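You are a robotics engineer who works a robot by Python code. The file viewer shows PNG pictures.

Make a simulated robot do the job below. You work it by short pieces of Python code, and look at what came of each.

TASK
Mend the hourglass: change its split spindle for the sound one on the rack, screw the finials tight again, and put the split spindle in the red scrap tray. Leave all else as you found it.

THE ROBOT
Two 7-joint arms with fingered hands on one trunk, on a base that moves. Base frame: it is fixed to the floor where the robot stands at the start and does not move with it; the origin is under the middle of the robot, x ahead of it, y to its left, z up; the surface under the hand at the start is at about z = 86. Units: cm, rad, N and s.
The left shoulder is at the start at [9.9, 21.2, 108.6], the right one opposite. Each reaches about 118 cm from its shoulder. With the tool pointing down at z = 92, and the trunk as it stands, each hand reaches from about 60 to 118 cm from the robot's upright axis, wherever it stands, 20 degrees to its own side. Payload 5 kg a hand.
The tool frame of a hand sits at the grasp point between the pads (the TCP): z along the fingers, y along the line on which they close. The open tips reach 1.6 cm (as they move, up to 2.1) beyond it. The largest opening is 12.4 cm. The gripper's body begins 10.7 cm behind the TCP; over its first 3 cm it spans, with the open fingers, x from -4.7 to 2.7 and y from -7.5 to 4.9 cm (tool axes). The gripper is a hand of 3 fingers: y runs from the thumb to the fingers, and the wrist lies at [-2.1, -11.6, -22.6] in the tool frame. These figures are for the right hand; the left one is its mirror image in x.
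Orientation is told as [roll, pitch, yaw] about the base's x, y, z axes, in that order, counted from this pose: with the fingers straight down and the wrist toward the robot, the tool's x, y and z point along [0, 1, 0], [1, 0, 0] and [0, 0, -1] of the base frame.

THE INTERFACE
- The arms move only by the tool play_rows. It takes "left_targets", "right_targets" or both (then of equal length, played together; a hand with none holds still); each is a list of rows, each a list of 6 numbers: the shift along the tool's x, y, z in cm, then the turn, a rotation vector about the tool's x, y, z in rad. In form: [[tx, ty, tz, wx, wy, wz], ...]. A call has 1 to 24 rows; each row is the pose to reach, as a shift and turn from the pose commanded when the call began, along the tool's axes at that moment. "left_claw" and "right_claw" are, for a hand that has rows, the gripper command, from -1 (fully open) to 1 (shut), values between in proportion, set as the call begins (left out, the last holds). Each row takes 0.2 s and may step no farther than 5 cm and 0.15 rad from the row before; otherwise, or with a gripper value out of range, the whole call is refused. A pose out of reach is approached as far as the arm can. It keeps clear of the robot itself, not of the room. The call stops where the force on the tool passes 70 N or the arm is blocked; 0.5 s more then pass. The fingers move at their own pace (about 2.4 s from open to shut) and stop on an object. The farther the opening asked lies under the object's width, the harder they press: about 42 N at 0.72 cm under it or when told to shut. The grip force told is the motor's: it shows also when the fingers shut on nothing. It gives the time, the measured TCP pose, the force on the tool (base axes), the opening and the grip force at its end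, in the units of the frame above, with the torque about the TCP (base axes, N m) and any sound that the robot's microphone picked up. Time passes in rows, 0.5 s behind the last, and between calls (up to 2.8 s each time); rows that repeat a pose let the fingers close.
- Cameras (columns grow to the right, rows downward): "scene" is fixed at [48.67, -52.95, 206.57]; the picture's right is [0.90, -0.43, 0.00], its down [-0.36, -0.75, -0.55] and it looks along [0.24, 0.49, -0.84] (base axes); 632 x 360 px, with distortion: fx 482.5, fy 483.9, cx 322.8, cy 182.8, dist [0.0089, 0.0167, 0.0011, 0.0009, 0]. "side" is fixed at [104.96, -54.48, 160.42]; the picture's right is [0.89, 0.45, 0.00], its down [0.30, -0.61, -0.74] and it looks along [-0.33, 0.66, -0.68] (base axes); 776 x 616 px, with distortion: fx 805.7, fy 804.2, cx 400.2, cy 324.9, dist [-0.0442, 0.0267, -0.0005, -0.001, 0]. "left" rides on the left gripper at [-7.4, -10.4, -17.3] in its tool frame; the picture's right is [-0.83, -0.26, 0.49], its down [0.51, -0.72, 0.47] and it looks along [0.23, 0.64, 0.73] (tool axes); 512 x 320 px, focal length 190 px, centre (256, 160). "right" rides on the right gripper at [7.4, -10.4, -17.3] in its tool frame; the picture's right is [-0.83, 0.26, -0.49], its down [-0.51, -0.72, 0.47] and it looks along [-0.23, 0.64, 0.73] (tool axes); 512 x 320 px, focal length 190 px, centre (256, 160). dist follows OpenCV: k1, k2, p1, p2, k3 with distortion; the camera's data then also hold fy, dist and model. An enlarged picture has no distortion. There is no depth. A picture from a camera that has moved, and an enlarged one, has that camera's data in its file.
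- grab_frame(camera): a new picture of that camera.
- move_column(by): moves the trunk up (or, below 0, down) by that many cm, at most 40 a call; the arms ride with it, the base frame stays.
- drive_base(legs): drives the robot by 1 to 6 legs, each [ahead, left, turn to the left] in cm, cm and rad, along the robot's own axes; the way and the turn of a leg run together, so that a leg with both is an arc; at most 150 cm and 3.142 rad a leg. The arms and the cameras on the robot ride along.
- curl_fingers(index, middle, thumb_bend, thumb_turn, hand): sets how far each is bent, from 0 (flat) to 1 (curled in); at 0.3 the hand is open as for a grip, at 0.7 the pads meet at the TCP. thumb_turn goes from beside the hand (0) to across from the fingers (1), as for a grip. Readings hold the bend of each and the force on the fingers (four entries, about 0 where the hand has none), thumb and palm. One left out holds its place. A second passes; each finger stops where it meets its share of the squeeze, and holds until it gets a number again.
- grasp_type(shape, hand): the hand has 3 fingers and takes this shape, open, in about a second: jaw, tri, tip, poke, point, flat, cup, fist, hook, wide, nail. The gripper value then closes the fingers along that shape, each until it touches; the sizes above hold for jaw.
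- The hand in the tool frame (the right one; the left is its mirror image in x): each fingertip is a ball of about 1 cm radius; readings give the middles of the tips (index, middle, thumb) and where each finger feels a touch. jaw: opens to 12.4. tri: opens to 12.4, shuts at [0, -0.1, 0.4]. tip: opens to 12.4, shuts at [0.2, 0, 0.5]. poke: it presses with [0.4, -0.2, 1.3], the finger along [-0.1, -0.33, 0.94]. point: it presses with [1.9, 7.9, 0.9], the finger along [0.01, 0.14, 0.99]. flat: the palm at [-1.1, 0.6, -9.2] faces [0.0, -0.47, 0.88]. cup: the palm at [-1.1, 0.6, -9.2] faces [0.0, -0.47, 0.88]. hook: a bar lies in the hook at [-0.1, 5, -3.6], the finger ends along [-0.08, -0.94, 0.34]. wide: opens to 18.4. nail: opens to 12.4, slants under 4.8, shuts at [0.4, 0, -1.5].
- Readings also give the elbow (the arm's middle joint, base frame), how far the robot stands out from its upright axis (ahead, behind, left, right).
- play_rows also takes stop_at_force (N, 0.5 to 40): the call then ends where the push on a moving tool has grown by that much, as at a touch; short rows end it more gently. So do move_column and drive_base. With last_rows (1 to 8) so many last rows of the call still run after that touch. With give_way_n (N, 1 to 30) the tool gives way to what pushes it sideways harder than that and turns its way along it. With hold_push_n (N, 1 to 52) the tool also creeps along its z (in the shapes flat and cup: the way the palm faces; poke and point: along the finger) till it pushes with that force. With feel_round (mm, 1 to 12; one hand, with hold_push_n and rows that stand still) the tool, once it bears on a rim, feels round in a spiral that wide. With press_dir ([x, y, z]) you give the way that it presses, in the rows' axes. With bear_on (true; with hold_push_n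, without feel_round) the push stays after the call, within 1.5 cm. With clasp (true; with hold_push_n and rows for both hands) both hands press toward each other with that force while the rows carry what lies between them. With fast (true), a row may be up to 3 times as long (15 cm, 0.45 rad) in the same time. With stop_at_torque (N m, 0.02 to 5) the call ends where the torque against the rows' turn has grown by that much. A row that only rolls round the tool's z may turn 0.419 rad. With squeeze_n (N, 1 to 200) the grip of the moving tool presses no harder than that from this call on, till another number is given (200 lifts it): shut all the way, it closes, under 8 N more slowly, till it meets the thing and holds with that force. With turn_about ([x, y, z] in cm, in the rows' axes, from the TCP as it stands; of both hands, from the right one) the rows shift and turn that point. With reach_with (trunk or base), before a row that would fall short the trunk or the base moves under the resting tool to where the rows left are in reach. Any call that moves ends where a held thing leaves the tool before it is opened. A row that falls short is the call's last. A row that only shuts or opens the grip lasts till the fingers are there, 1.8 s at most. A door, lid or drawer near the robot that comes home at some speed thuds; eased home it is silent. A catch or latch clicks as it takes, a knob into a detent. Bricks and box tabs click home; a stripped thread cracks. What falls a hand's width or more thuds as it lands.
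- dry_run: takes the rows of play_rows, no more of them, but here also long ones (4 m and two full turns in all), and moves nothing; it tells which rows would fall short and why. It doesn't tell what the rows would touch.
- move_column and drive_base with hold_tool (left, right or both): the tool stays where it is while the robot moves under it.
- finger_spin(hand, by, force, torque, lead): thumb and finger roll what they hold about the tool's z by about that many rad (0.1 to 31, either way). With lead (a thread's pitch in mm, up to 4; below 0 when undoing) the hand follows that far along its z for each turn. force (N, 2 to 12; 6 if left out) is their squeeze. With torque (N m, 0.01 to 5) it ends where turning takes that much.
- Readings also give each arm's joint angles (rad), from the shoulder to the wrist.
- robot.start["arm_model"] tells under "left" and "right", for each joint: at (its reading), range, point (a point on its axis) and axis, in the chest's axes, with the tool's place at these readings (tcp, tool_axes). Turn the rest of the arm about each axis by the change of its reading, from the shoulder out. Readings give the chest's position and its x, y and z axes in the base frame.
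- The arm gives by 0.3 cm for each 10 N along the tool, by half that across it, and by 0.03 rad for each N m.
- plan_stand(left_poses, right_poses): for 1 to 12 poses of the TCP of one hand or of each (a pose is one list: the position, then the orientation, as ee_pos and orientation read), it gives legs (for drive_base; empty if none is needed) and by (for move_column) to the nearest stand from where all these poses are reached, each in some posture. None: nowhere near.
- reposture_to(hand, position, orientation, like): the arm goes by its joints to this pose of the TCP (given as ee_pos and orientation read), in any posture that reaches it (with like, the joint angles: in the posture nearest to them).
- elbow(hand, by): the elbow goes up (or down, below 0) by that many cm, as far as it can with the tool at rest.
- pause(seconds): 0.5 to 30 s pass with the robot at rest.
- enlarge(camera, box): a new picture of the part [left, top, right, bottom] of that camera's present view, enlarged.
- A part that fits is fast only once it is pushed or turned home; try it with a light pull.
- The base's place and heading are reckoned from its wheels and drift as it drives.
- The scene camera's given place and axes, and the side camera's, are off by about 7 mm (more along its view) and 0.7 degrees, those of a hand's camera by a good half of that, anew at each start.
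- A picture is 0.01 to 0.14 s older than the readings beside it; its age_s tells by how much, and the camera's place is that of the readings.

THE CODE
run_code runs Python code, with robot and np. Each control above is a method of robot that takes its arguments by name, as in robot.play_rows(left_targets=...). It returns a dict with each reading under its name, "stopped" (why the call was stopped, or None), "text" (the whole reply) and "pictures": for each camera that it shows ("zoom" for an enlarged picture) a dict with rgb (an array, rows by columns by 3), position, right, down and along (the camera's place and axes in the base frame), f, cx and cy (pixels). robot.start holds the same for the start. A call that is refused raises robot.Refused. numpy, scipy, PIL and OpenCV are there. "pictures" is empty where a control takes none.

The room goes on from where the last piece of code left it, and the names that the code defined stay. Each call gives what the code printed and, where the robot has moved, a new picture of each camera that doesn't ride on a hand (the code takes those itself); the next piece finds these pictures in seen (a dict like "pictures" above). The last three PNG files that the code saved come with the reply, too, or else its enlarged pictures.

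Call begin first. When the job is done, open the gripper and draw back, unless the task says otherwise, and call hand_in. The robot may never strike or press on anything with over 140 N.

Request:
begin()

```text
The code runs in /workdir/runs/start0.
clock: 0.0
left_ee_pos: [68.29, 46.16, 105.91]
left_orientation: [0.001, -0.001, 0.002]
left_wrist_force: [1.0, 0.1, -0.2]
left_ft_torque: [-0.01, 0.01, 0.02]
left_gripper_width: 12.37
left_finger_force: 0.1
left_shape: jaw
left_bend: [0.3, 0.3, 0.3, 0.97]
left_finger forces: [0.1, 0.0, 0.1, 0.1, 0.0, 0.1]
left_fingertips: [[-0.91, 7.04, 0.45], [1.55, 7.08, 0.52], [-0.04, -7.22, 0.16]]
left_joint angles: [1.487, 1.018, -0.103, 1.948, 1.1, -1.88, 0.393]
left_elbow: [31.54, 61.48, 94.58]
right_ee_pos: [65.71, -21.87, 115.12]
right_orientation: [0.001, -0.001, 0.0]
right_wrist_force: [0.6, -0.4, 1.5]
right_ft_torque: [0.03, -0.01, 0.05]
right_gripper_width: 12.35
right_finger_force: 0.0
right_shape: jaw
right_bend: [0.3, 0.3, 0.3, 0.97]
right_finger forces: [0.1, 0.1, 0.0, 0.0, 0.0, 0.0]
right_fingertips: [[0.88, 7.09, 0.43], [-1.59, 7.12, 0.46], [0.0, -7.23, 0.15]]
right_joint angles: [2.112, 0.845, -0.726, 2.079, -1.885, 1.991, -2.18]
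right_elbow: [43.54, -55.3, 108.28]
trunk travel left (down, up): [-27.5, 28.8]
robot x, y, heading: [0.25, -0.13, -0.001]
stands out: [77.9, 29.7, 71.0, 64.9]
chest position: [8.27, 0.02, 109.75]
chest axes: [[0.8074, 0.0, -0.59], [0.0, 1.0, 0.0], [0.59, 0.0, 0.8074]]
at 0 s; pictures: scene, side
```

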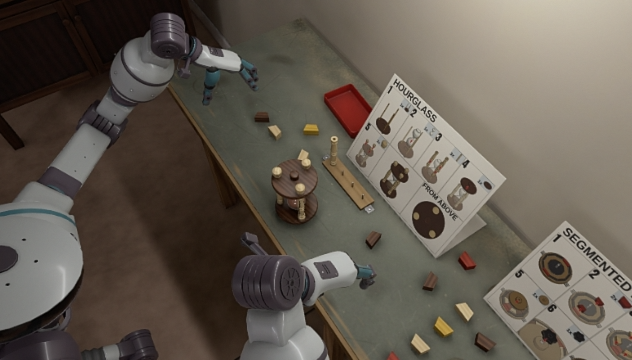

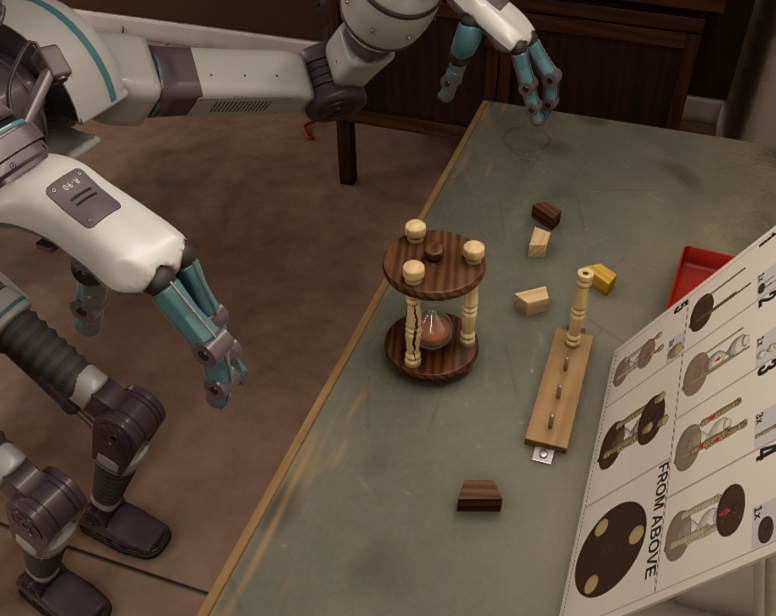

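```python
import json
print(robot.start.keys())
for k,v in robot.start['pictures'].items():
    print(k,{a:b for a,b in v.items() if a!='rgb'})
print(robot.start['arm_model'])
r=robot.enlarge(camera='side',box=[360,200,520,400])
r=robot.enlarge(camera='scene',box=[340,65,515,265])
r=robot.enlarge(camera='side',box=[500,240,640,480])
```

```text
dict_keys(['stopped', 'text', 'clock', 'left_ee_pos', 'left_orientation', 'left_wrist_force', 'left_ft_torque', 'left_gripper_width', 'left_finger_force', 'left_shape', 'left_bend', 'left_finger forces', 'left_fingertips', 'left_joint angles', 'left_elbow', 'right_ee_pos', 'right_orientation', 'right_wrist_force', 'right_ft_torque', 'right_gripper_width', 'right_finger_force', 'right_shape', 'right_bend', 'right_finger forces', 'right_fingertips', 'right_joint angles', 'right_elbow', 'trunk travel left (down, up)', 'robot x, y, heading', 'stands out', 'chest position', 'chest axes', 'pictures', 'arm_model'])
scene {'position': array([ 48.67, -52.95, 206.57]), 'right': array([ 0.9016, -0.4326,  0.    ]), 'down': array([-0.3616, -0.7536, -0.5489]), 'along': array([ 0.2375,  0.4949, -0.8359]), 'f': 482.5, 'cx': 322.8, 'cy': 182.8, 'fy': 483.9, 'dist': array([0.0089, 0.0167, 0.0011, 0.0009, 0.    ]), 'model': 'radial', 'age_s': 0.025}
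right {'position': array([ 55.2 , -14.39, 132.34]), 'right': array([ 0.2625, -0.8292,  0.4935]), 'down': array([-0.7206, -0.5085, -0.4712]), 'along': array([ 0.6417, -0.2319, -0.731 ]), 'f': 190.5, 'cx': 256.0, 'cy': 160.0, 'age_s': 0.031}
left {'position': array([ 57.91,  38.95, 123.4 ]), 'right': array([-0.2614, -0.8299, -0.4929]), 'down': array([-0.7211,  0.5073, -0.4718]), 'along': array([ 0.6416,  0.2322, -0.7311]), 'f': 190.5, 'cx': 256.0, 'cy': 160.0, 'age_s': 0.05}
side {'position': array([104.96, -54.48, 160.42]), 'right': array([0.8932, 0.4496, 0.    ]), 'down': array([ 0.3047, -0.6054, -0.7353]), 'along': array([-0.3306,  0.6568, -0.6778]), 'f': 805.7, 'cx': 400.2, 'cy': 324.9, 'fy': 804.2, 'dist': array([-0.0442,  0.0267, -0.0005, -0.001 ,  0.    ]), 'model': 'radial', 'age_s': 0.032}
{'left': {'at': [1.48685, 1.017, -0.1028, 1.94831, 1.09921, -1.87902, 0.39218], 'range': [[-1.15192, 2.96706], [-0.40143, 2.56563], [-2.56563, 2.56563], [0.03491, 2.51327], [-2.86234, 2.86234], [-2.00713, 2.00713], [-3.00197, 3.00197]], 'point': [[2.0, 12.79, 0.0], [2.0, 21.17, 0.0], [9.52, 33.38, -0.63], [27.68, 61.67, 1.43], [29.17, 59.3, 15.73], [28.12, 48.37, 43.69], [33.38, 48.37, 42.09]], 'axis': [[0.0, -1.0, 0.0], [0.0838, 0.0, 0.9965], [-0.5241, -0.8505, 0.0441], [0.8345, -0.5232, -0.1732], [0.0349, 0.3637, -0.9308], [-0.1108, -0.9243, -0.3653], [-0.957, 0.0001, 0.2901]], 'slides': [False, False, False, False, False, False, False], 'tcp': [50.77, 46.23, 32.3], 'tool_axes': [[-0.0001, 1.0, -0.0005], [0.8076, 0.0004, 0.5897], [0.5897, -0.0004, -0.8076]]}, 'right': {'at': [2.11237, 0.84544, -0.72641, 2.07816, -1.88583, 1.99212, -2.17974], 'range': [[-1.15192, 2.96706], [-0.40143, 2.56563], [-2.56563, 2.56563], [0.03491, 2.51327], [-2.86234, 2.86234], [-2.00713, 2.00713], [-3.00197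, 3.00197]], 'point': [[2.0, -12.8, 0.0], [2.0, -21.17, 0.0], [10.16, -31.91, 4.91], [29.34, -55.39, 19.58], [27.79, -46.39, 30.95], [20.56, -23.91, 49.49], [25.83, -23.91, 47.91]], 'axis': [[0.0, -1.0, 0.0], [0.5155, 0.0, -0.8569], [0.5685, -0.7483, 0.342], [-0.8217, -0.4959, 0.2808], [-0.2407, 0.7487, 0.6177], [-0.2366, 0.5719, -0.7855], [0.9575, -0.0002, -0.2886]], 'slides': [False, False, False, False, False, False, False], 'tcp': [43.23, -21.78, 38.15], 'tool_axes': [[0.0002, 1.0, -0.0001], [0.8067, -0.0001, 0.591], [0.591, -0.0002, -0.8067]]}}
at 0 s; pictures: 002_zoom.png, 003_zoom.png, 004_zoom.png
```

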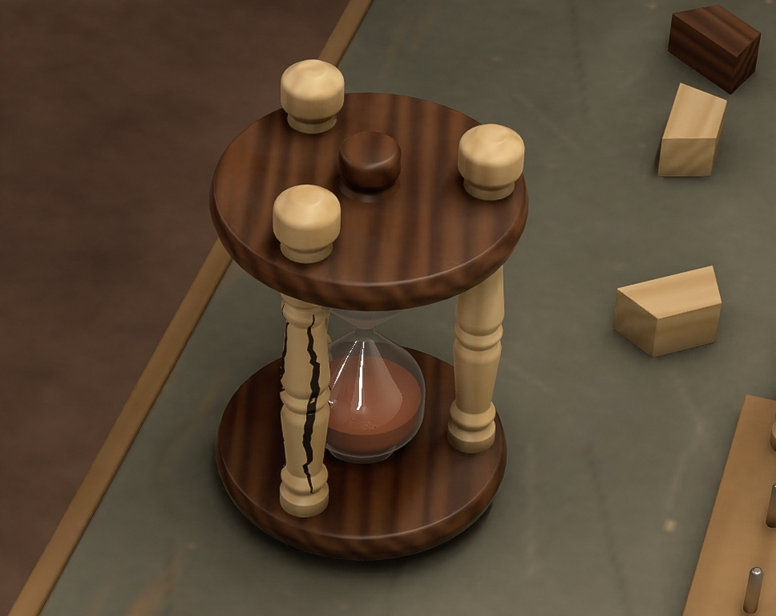

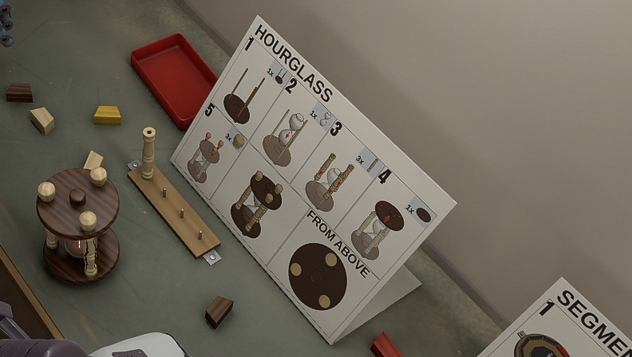

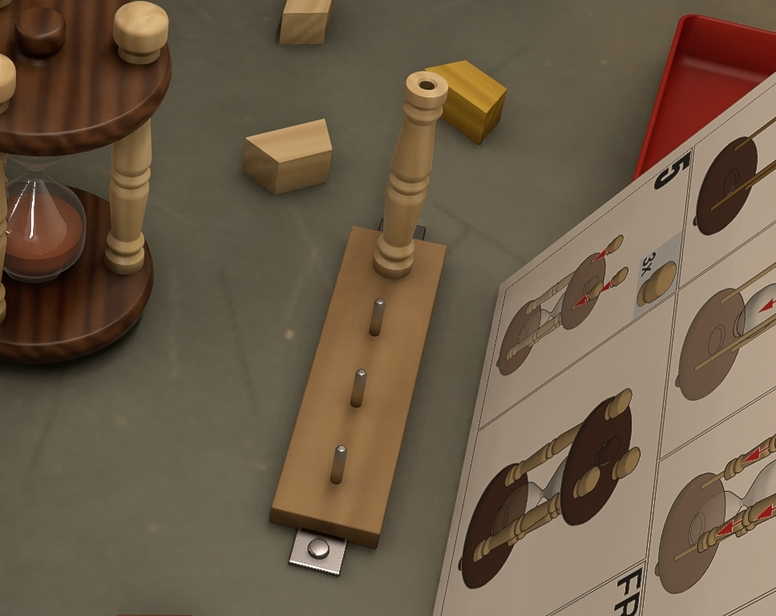

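```python
from PIL import Image
import cv2
def save(p,name,scale=1):
    im=p['rgb'] if isinstance(p,dict) else p
    im=np.asarray(im).astype(np.uint8)
    if scale!=1: im=cv2.resize(im,None,fx=scale,fy=scale,interpolation=cv2.INTER_CUBIC)
    Image.fromarray(im).save(name)
def Z(cam,box):
    return robot.enlarge(camera=cam,box=[int(b) for b in box])['pictures']['zoom']
z1=Z('scene',[345,95,445,175]); z2=Z('scene',[390,140,490,220]); z3=Z('scene',[340,130,440,210])
print({a:b for a,b in z1.items() if a!='rgb'}, z1['rgb'].shape)
save(z1,'a.png',2);save(z2,'b.png',2)
save(np.vstack([robot.start['pictures']['left']['rgb'],robot.start['pictures']['right']['rgb']]),'c.png',2)
```

```text
{'position': array([ 48.67, -52.95, 206.57]), 'right': array([ 0.9016, -0.4326,  0.    ]), 'down': array([-0.3616, -0.7536, -0.5489]), 'along': array([ 0.2375,  0.4949, -0.8359]), 'f': 2160.9, 'cx': -7.1, 'cy': 392.1, 'age_s': 0.025} (357, 632, 3)
at 0 s; pictures: a.png, b.png, c.png
```

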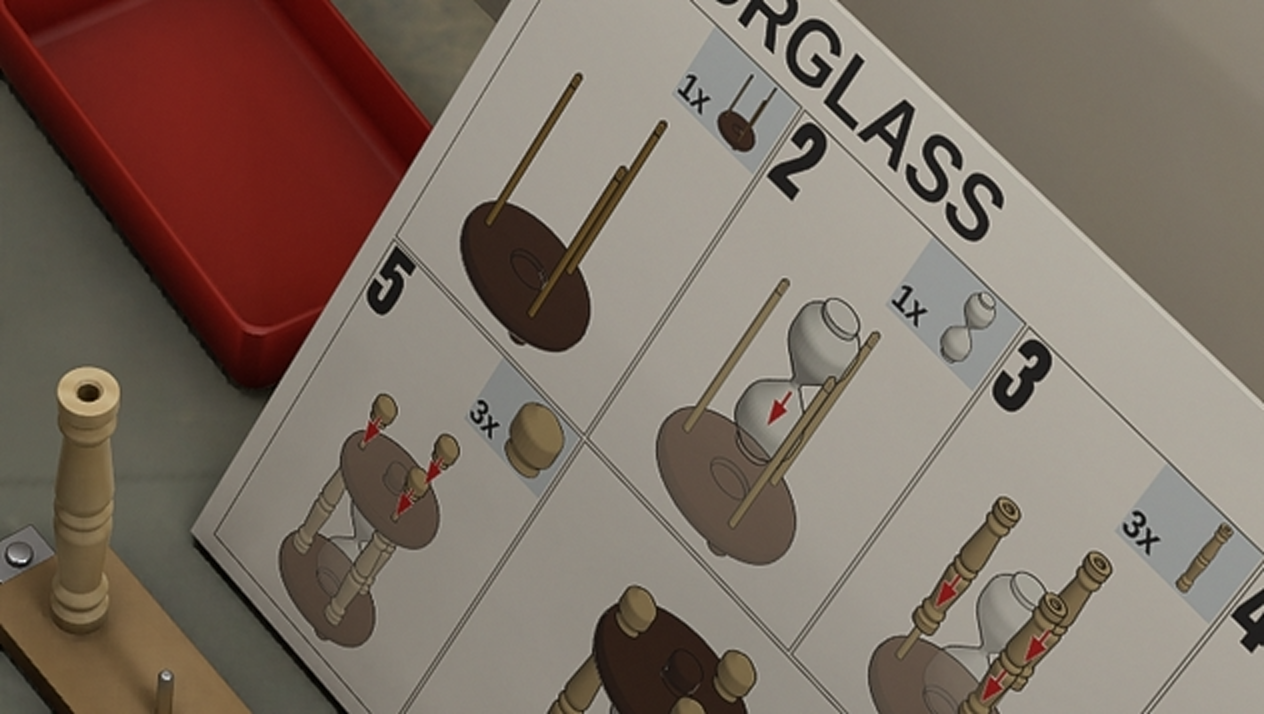

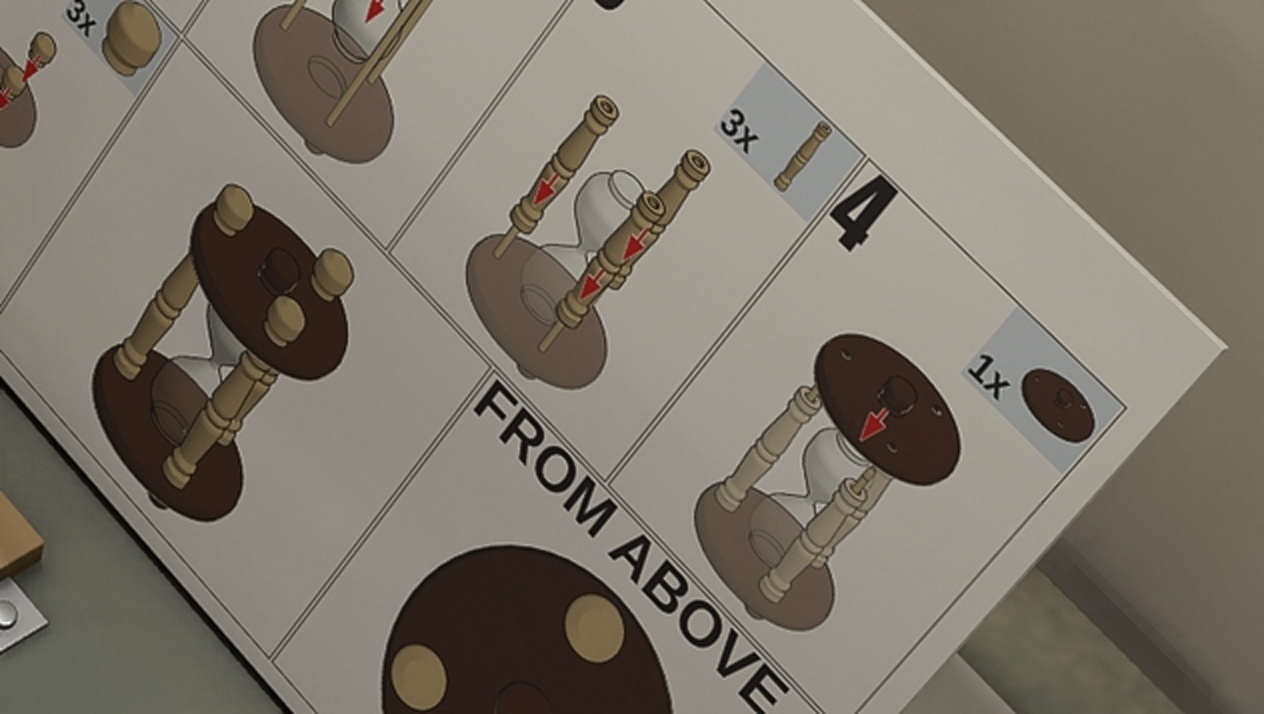

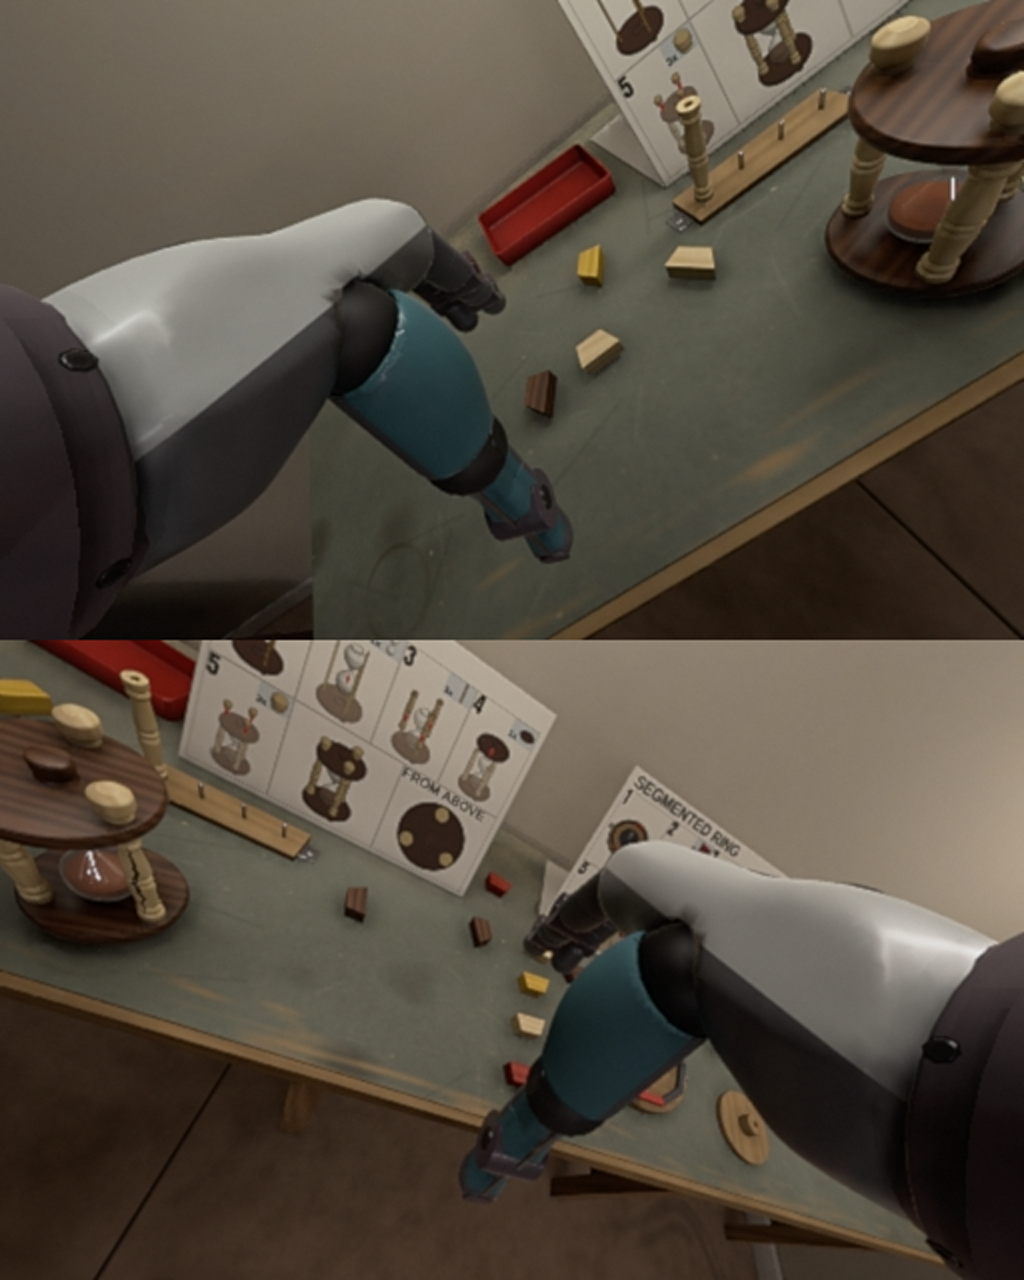

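```python
zs=Z('side',[370,205,500,335]); zs2=Z('side',[370,280,500,390]); zc=Z('scene',[245,150,345,230])
for z in (zs,zs2,zc): print({a:b for a,b in z.items() if a in('f','cx','cy')}, z['rgb'].shape)
save(zs,'a.png',1.5);save(zs2,'b.png',1.5);save(zc,'c.png',2)
```

```text
{'f': 3801.3, 'cx': 223.2, 'cy': 567.6} (616, 776, 3)
{'f': 4495.1, 'cx': 193.4, 'cy': 251.1} (616, 776, 3)
{'f': 2163.1, 'cx': 440.7, 'cy': 146.5} (357, 632, 3)
at 0 s; pictures: a.png, b.png, c.png
```

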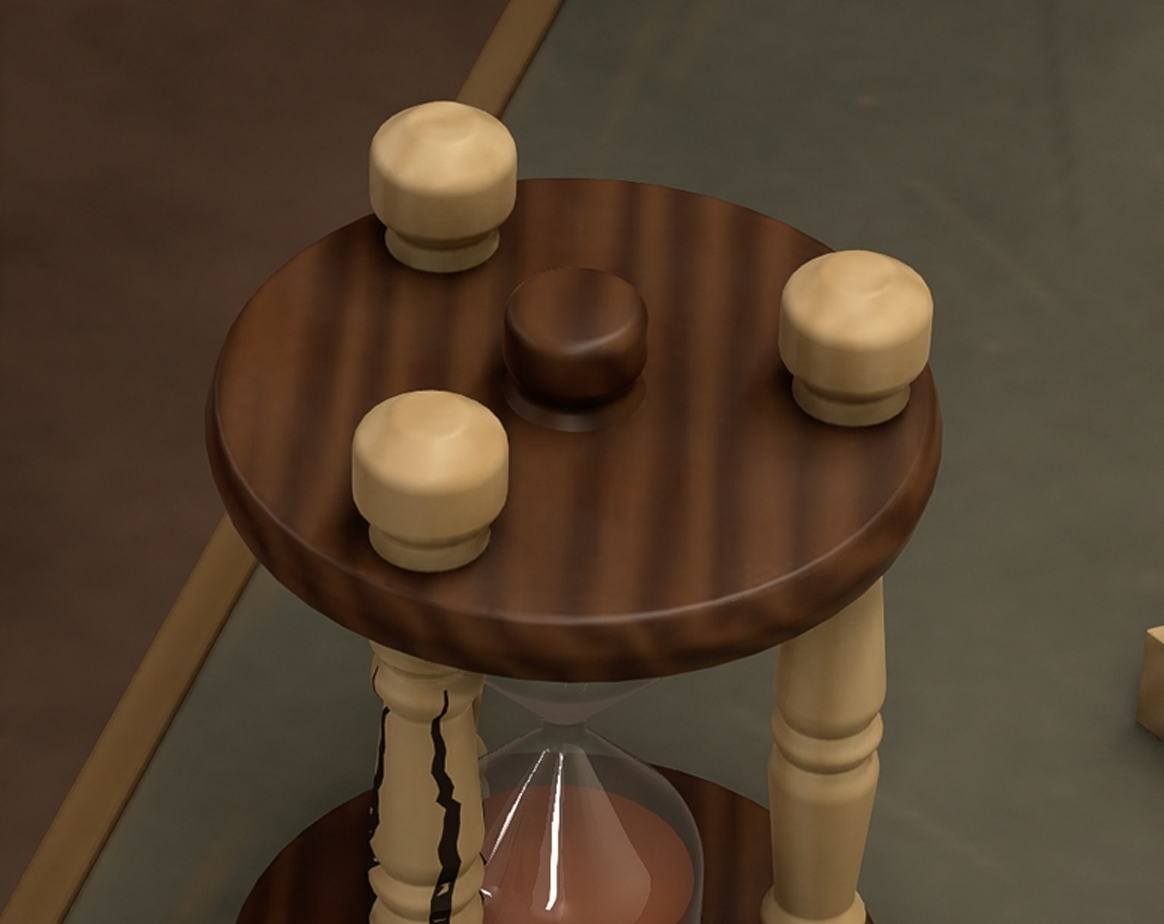

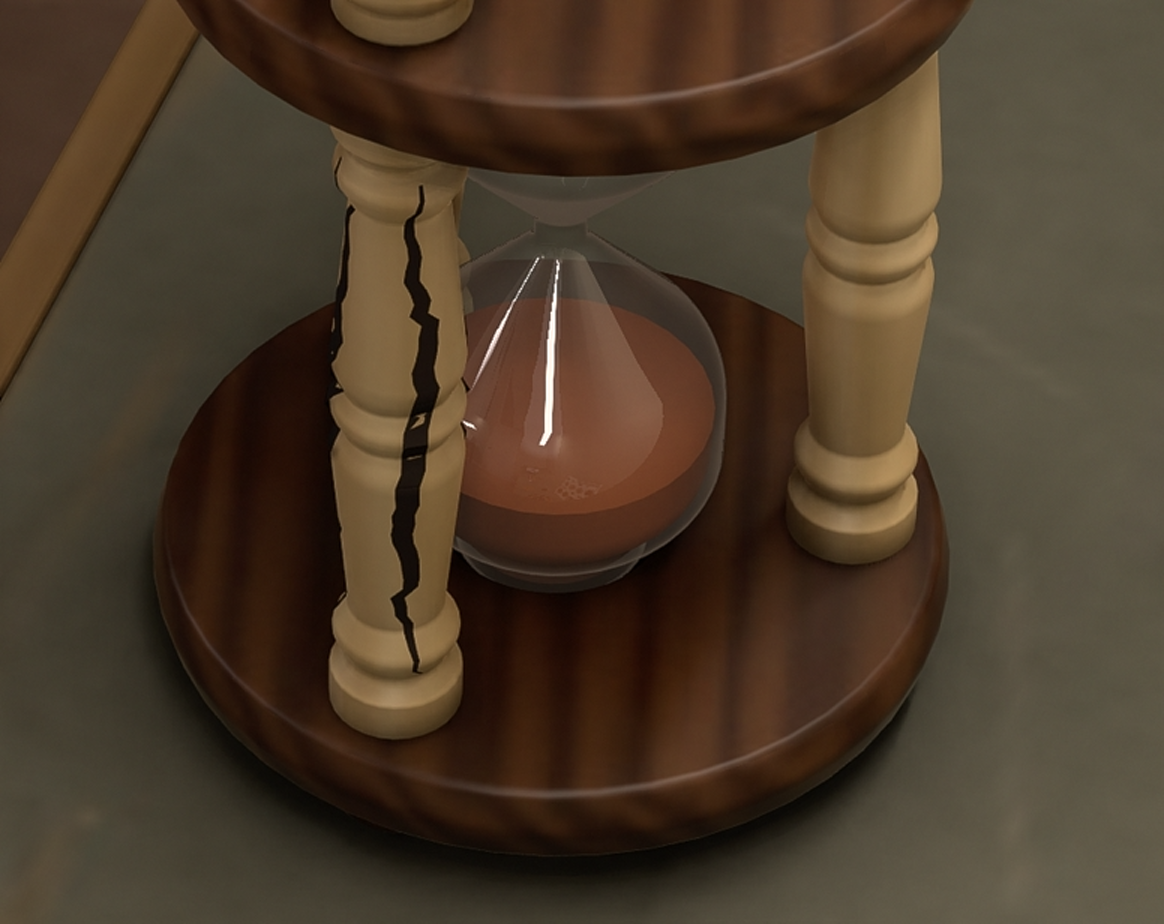

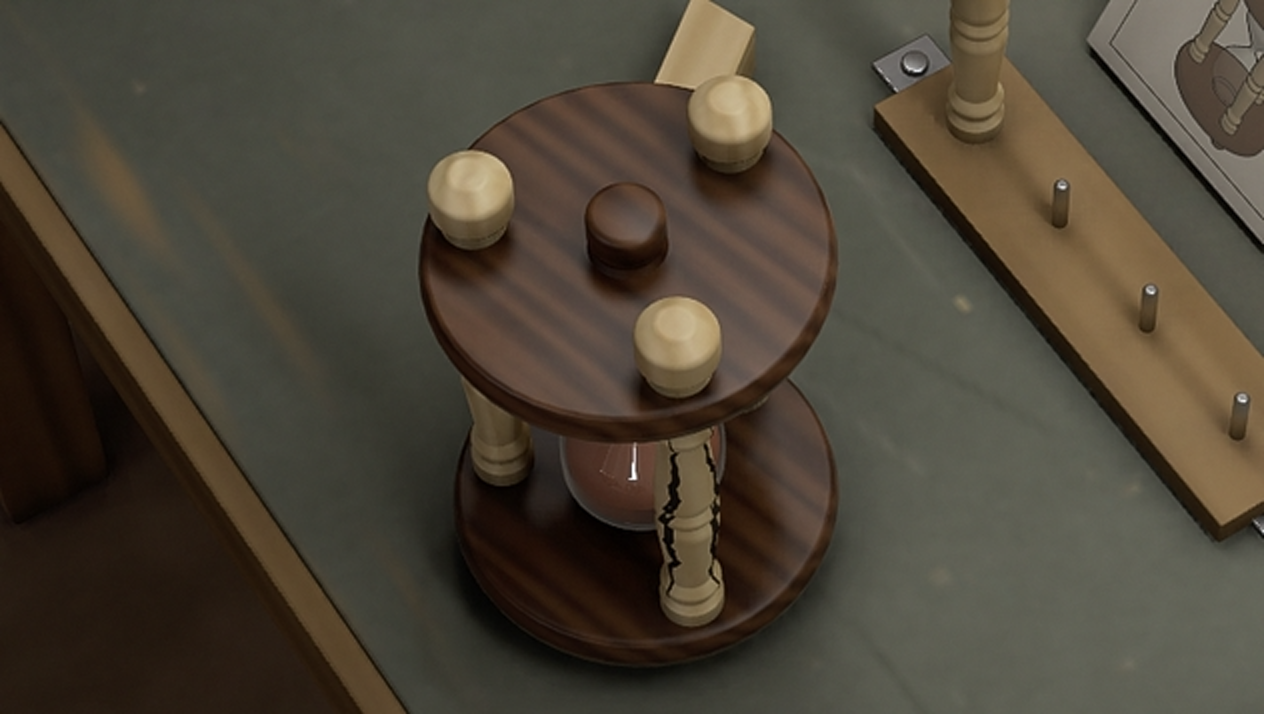

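```python
def ray(p,u,v):
    fx=p['f']; fy=p.get('fy',fx)
    x=(u-p['cx'])/fx; y=(v-p['cy'])/fy
    if 'dist' in p and np.any(np.asarray(p['dist'])!=0):
        K=np.array([[fx,0,p['cx']],[0,fy,p['cy']],[0,0,1.]])
        x,y=cv2.undistortPoints(np.array([[[u,v]]],float),K,np.asarray(p['dist'],float))[0,0]
    d=np.asarray(p['along'])+x*np.asarray(p['right'])+y*np.asarray(p['down'])
    return np.asarray(p['position'],float),d/np.linalg.norm(d)
def proj(p,X):
    X=np.atleast_2d(np.asarray(X,float))-p['position']
    c=np.stack([X@p['right'],X@p['down'],X@p['along']],1)
    fx=p['f']; fy=p.get('fy',fx)
    if 'dist' in p:
        K=np.array([[fx,0,p['cx']],[0,fy,p['cy']],[0,0,1.]])
        return cv2.projectPoints(c,np.zeros(3),np.zeros(3),K,np.asarray(p['dist'],float))[0][:,0].squeeze()
    return np.stack([p['cx']+fx*c[:,0]/c[:,2],p['cy']+fy*c[:,1]/c[:,2]],1).squeeze()
def tri(*rays):
    A=np.zeros((3,3));b=np.zeros(3)
    for o,d in rays:
        M=np.eye(3)-np.outer(d,d);A+=M;b+=M@o
    X=np.linalg.solve(A,b)
    return X,[round(float(np.linalg.norm(np.cross(X-o,d))),2) for o,d in rays]
def onz(r,z):
    o,d=r; return o+d*(z-o[2])/d[2]
np.set_printoptions(precision=2,suppress=True,linewidth=160)
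pts={'A(split)':((431,425),(677,326)),'B':((444,135),(471,179)),'C':((857,284),(730,104)),'knob':((577,311),(626,212))}
for k,(a,b) in pts.items():
    print(k,tri(ray(zs,a[0]/1.5,a[1]/1.5),ray(zc,b[0]/2,b[1]/2)))
print('split base',tri(ray(zs2,396/1.5,690/1.5),ray(zc,692/2,600/2)))
zr=Z('side',[510,255,630,475]); zrc=Z('scene',[305,130,395,220])
save(zr,'a.png',1.5);save(zrc,'b.png',2)
```

```text
A(split) (array([ 73.04,  11.27, 101.91]), [0.71, 0.71])
B (array([ 69.69,  18.62, 101.92]), [0.73, 0.73])
C (array([ 77.77,  17.82, 101.93]), [0.77, 0.77])
knob (array([ 73.49,  16.01, 101.18]), [0.7, 0.7])
split base (array([72.94, 11.54, 85.47]), [0.76, 0.76])
at 0 s; pictures: a.png, b.png
```

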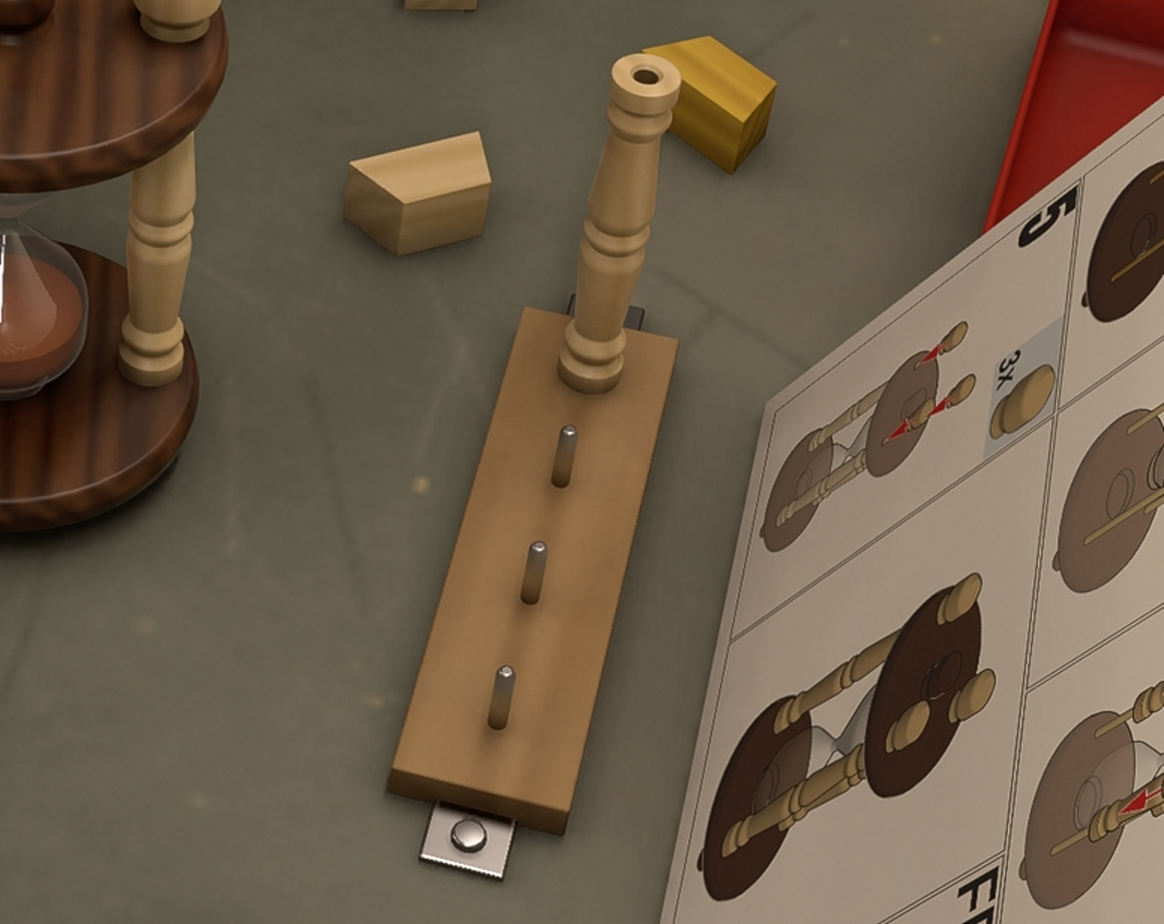

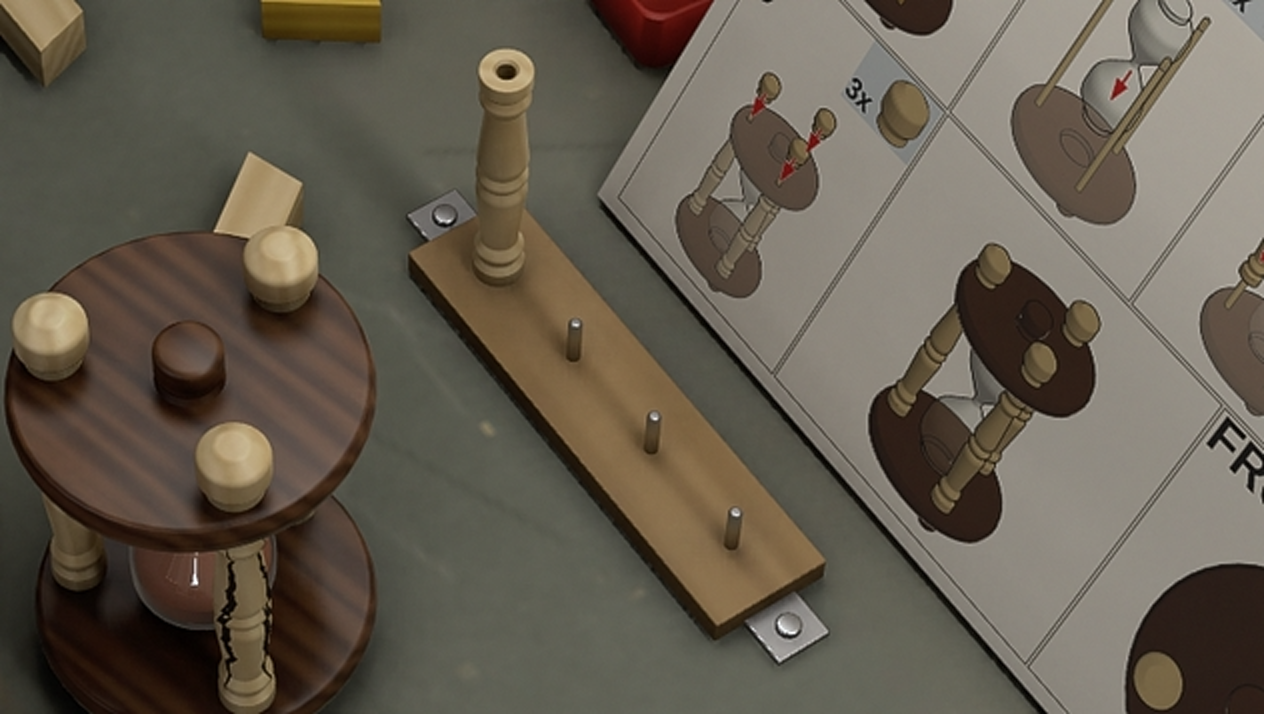

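```python
P2={'sp_top':((646,76),(506,71)),'pin1':((569,430),(575,323)),'pin2':((539,547),(654,415)),'pin3':((506,671),(735,512)),
'pin1b':((561,481),(573,356)),'pin2b':((530,597),(651,448)),'pin3b':((497,722),(732,543)),'screw':((468,833),(788,624)),'tabc':((503,877),(829,632)),'tabd':((420,858),(780,662)),'rackc':((570,812),(825,562)),'rackd':((391,769),(716,625))}
for k,(a,b) in P2.items():
    print(k,tri(ray(zr,a[0]/1.5,a[1]/1.5),ray(zrc,b[0]/2,b[1]/2)))
from scipy.spatial.transform import Rotation as Rot
R0=np.array([[0,1,0],[1,0,0],[0,0,-1.]]).T
def Rof(o): return Rot.from_euler('xyz',o).as_matrix()@R0
def oof(R): return Rot.from_matrix(R@R0.T).as_euler('xyz')
S=robot.start
def tips(r,h): return np.array(r[h+'_ee_pos'])+np.array(r[h+'_fingertips'])@Rof(r[h+'_orientation']).T
print(tips(S,'left'),tips(S,'right'))
def mark(p,Xs,name,scale=1.5):
    im=cv2.resize(np.asarray(p['rgb']).astype(np.uint8),None,fx=scale,fy=scale,interpolation=cv2.INTER_CUBIC)
    for X in Xs:
        u,v=(proj(p,X)+0.0)*scale
        cv2.drawMarker(im,(int(round(u)),int(round(v))),(0,255,0),cv2.MARKER_CROSS,14,1)
    Image.fromarray(im).save(name)
z=Z('side',[420,20,590,140]); mark(z,tips(S,'left'),'a.png')
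z=Z('side',[50,250,270,420]); mark(z,tips(S,'right'),'b.png')
z=Z('scene',[190,50,280,110]); mark(z,tips(S,'left'),'c.png',2)
```

```text
sp_top (array([90.05, 25.15, 96.75]), [0.85, 0.85])
pin1 (array([90.77, 20.33, 86.44]), [0.84, 0.84])
pin2 (array([91.52, 15.31, 86.35]), [0.79, 0.79])
pin3 (array([92.23, 10.24, 86.31]), [0.79, 0.79])
pin1b (array([90.81, 20.41, 84.1 ]), [0.86, 0.86])
pin2b (array([91.53, 15.33, 84.09]), [0.82, 0.82])
pin3b (array([92.27, 10.24, 84.07]), [0.78, 0.78])
screw (array([92.75,  6.65, 83.23]), [0.77, 0.77])
tabc (array([94.11,  5.88, 82.85]), [0.78, 0.78])
tabd (array([91.79,  5.48, 82.89]), [0.73, 0.73])
rackc (array([95.16,  8.21, 83.75]), [0.83, 0.83])
rackd (array([90.09,  7.44, 83.81]), [0.72, 0.72])
[[ 75.33  45.26 105.47]
 [ 75.37  47.72 105.4 ]
 [ 61.07  46.11 105.74]] [[ 72.8  -20.99 114.7 ]
 [ 72.83 -23.46 114.67]
 [ 58.48 -21.87 114.96]]
at 0 s; pictures: a.png, b.png, c.png
```

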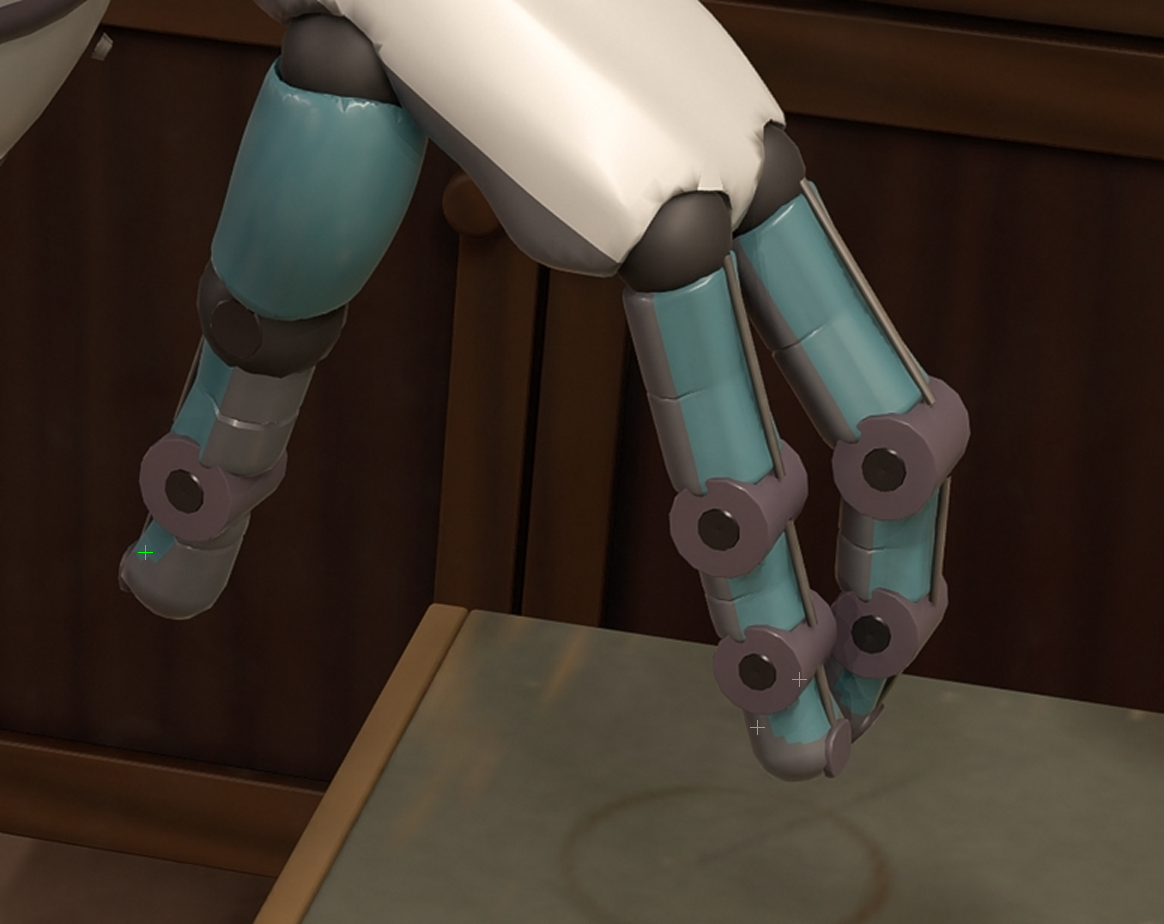

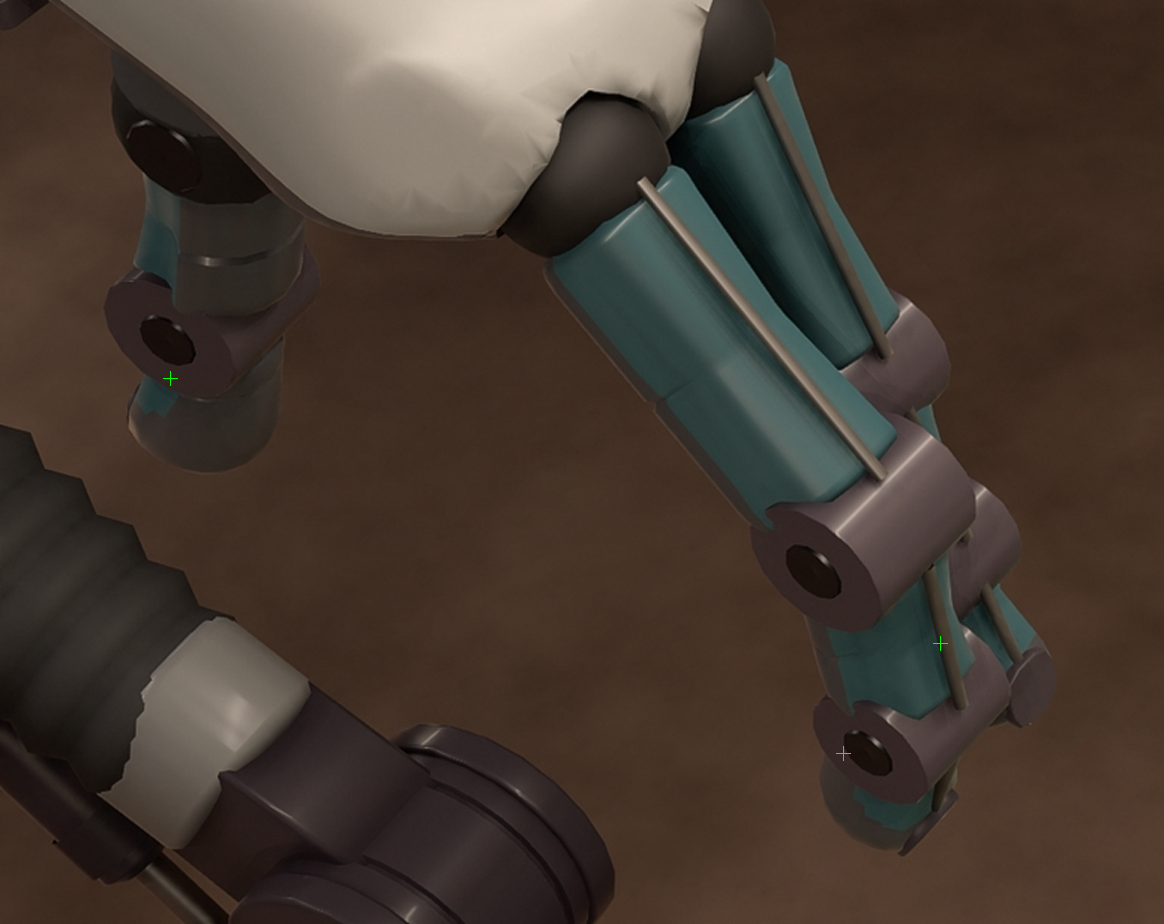

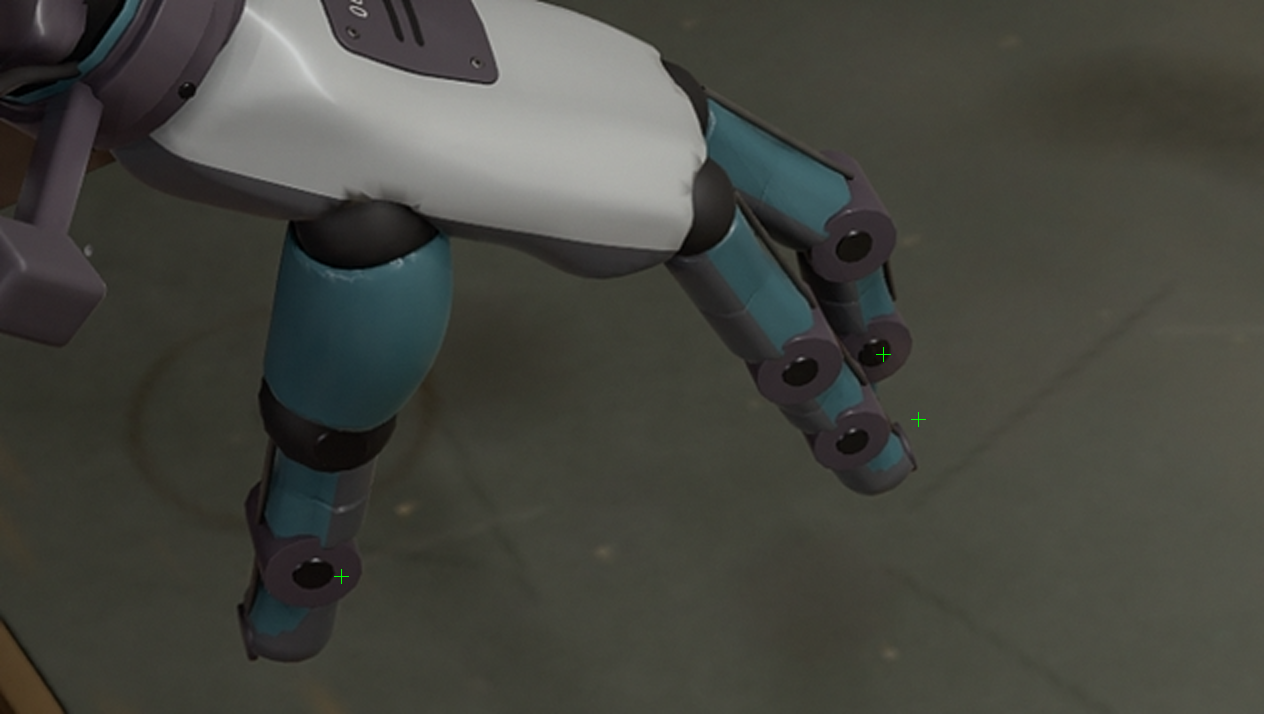

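```python
import time, pickle
last={'r':S}
def upd(r):
    last['r']=r; return r
def pose(h,r=None):
    r=r or last['r']; return np.array(r[h+'_ee_pos'],float),Rof(r[h+'_orientation'])
def rows_to(h,p,R,step=4.0,rstep=0.12,p0=None,R0_=None,nmin=1):
    a,Ra=pose(h) if p0 is None else (p0,R0_)
    d=Ra.T@(np.asarray(p,float)-a); w=Rot.from_matrix(Ra.T@R).as_rotvec()
    n=max(nmin,int(np.ceil(max(np.linalg.norm(d)/step,np.linalg.norm(w)/rstep))))
    return [list(map(float,np.r_[d,w]*(i+1)/n)) for i in range(n)]
def st(r=None,hs=('left','right')):
    r=r or last['r']
    for h in hs:
        print(h,'p',r[h+'_ee_pos'],'o',r[h+'_orientation'],'F',r[h+'_wrist_force'],'T',r[h+'_ft_torque'],'w',r[h+'_gripper_width'],'gf',r[h+'_finger_force'],'ff',r[h+'_finger forces'])
    if r.get('stopped'): print('STOPPED:',r['stopped'])
def goto(h,p,o=None,step=4.0,rstep=0.12,claw=None,**kw):
    R=pose(h)[1] if o is None else (Rof(o) if np.ndim(o)==1 else o)
    while True:
        rows=rows_to(h,p,R,step,rstep)
        more=len(rows)>24
        a={h+'_targets':rows[:24]}
        if claw is not None: a[h+'_claw']=float(claw)
        r=upd(robot.play_rows(**a,**kw))
        if r['stopped']: print('STOPPED:',r['stopped']); break
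        if not more: break
    return r
def dry(h,p,o):
    R=Rof(o) if np.ndim(o)==1 else o
    rows=rows_to(h,p,R,8,0.25)
    return robot.dry_run(**{h+'_targets':rows})['text']
t=time.time()
z=Z('right',[0,0,171,107]); print(time.time()-t,{a:b for a,b in z.items() if a!='rgb'},z['rgb'].shape)
print(dry('right',[66,0,118],[0,0,0]))
print(dry('right',[73,11,118],[0,0,0.6]))
print(dry('right',[73,11,118],[0,0,-0.6]))
print(dry('right',[90,25,118],[0,0,0.6]))
print(dry('left',[73,16,118],[0,0,-0.6]))
```

```text
0.8181214332580566 {'position': array([ 55.2 , -14.39, 132.34]), 'right': array([ 0.26, -0.83,  0.49]), 'down': array([-0.72, -0.51, -0.47]), 'along': array([ 0.64, -0.23, -0.73]), 'f': 569.6, 'cx': 765.6, 'cy': 478.5, 'age_s': 0.031} (320, 512, 3)
every row is in reach
right fingertips at the last pose, as now bent (base frame): [[73.1, 1.0, 117.6], [73.1, -1.5, 117.5], [58.8, 0.1, 117.8]]
every row is in reach
right fingertips at the last pose, as now bent (base frame): [[78.3, 15.8, 117.5], [79.7, 13.8, 117.4], [67.0, 7.0, 117.7]]
every row is in reach
right fingertips at the last pose, as now bent (base frame): [[79.4, 7.8, 117.5], [77.9, 5.8, 117.4], [67.0, 15.2, 117.7]]
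every row is in reach
right fingertips at the last pose, as now bent (base frame): [[95.3, 29.8, 117.5], [96.7, 27.8, 117.4], [84.0, 21.0, 117.7]]
every row is in reach
left fingertips at the last pose, as now bent (base frame): [[78.4, 11.3, 117.7], [79.8, 13.4, 117.6], [67.1, 20.2, 117.9]]
at 0 s; pictures: scene, side, 016_zoom.png
```

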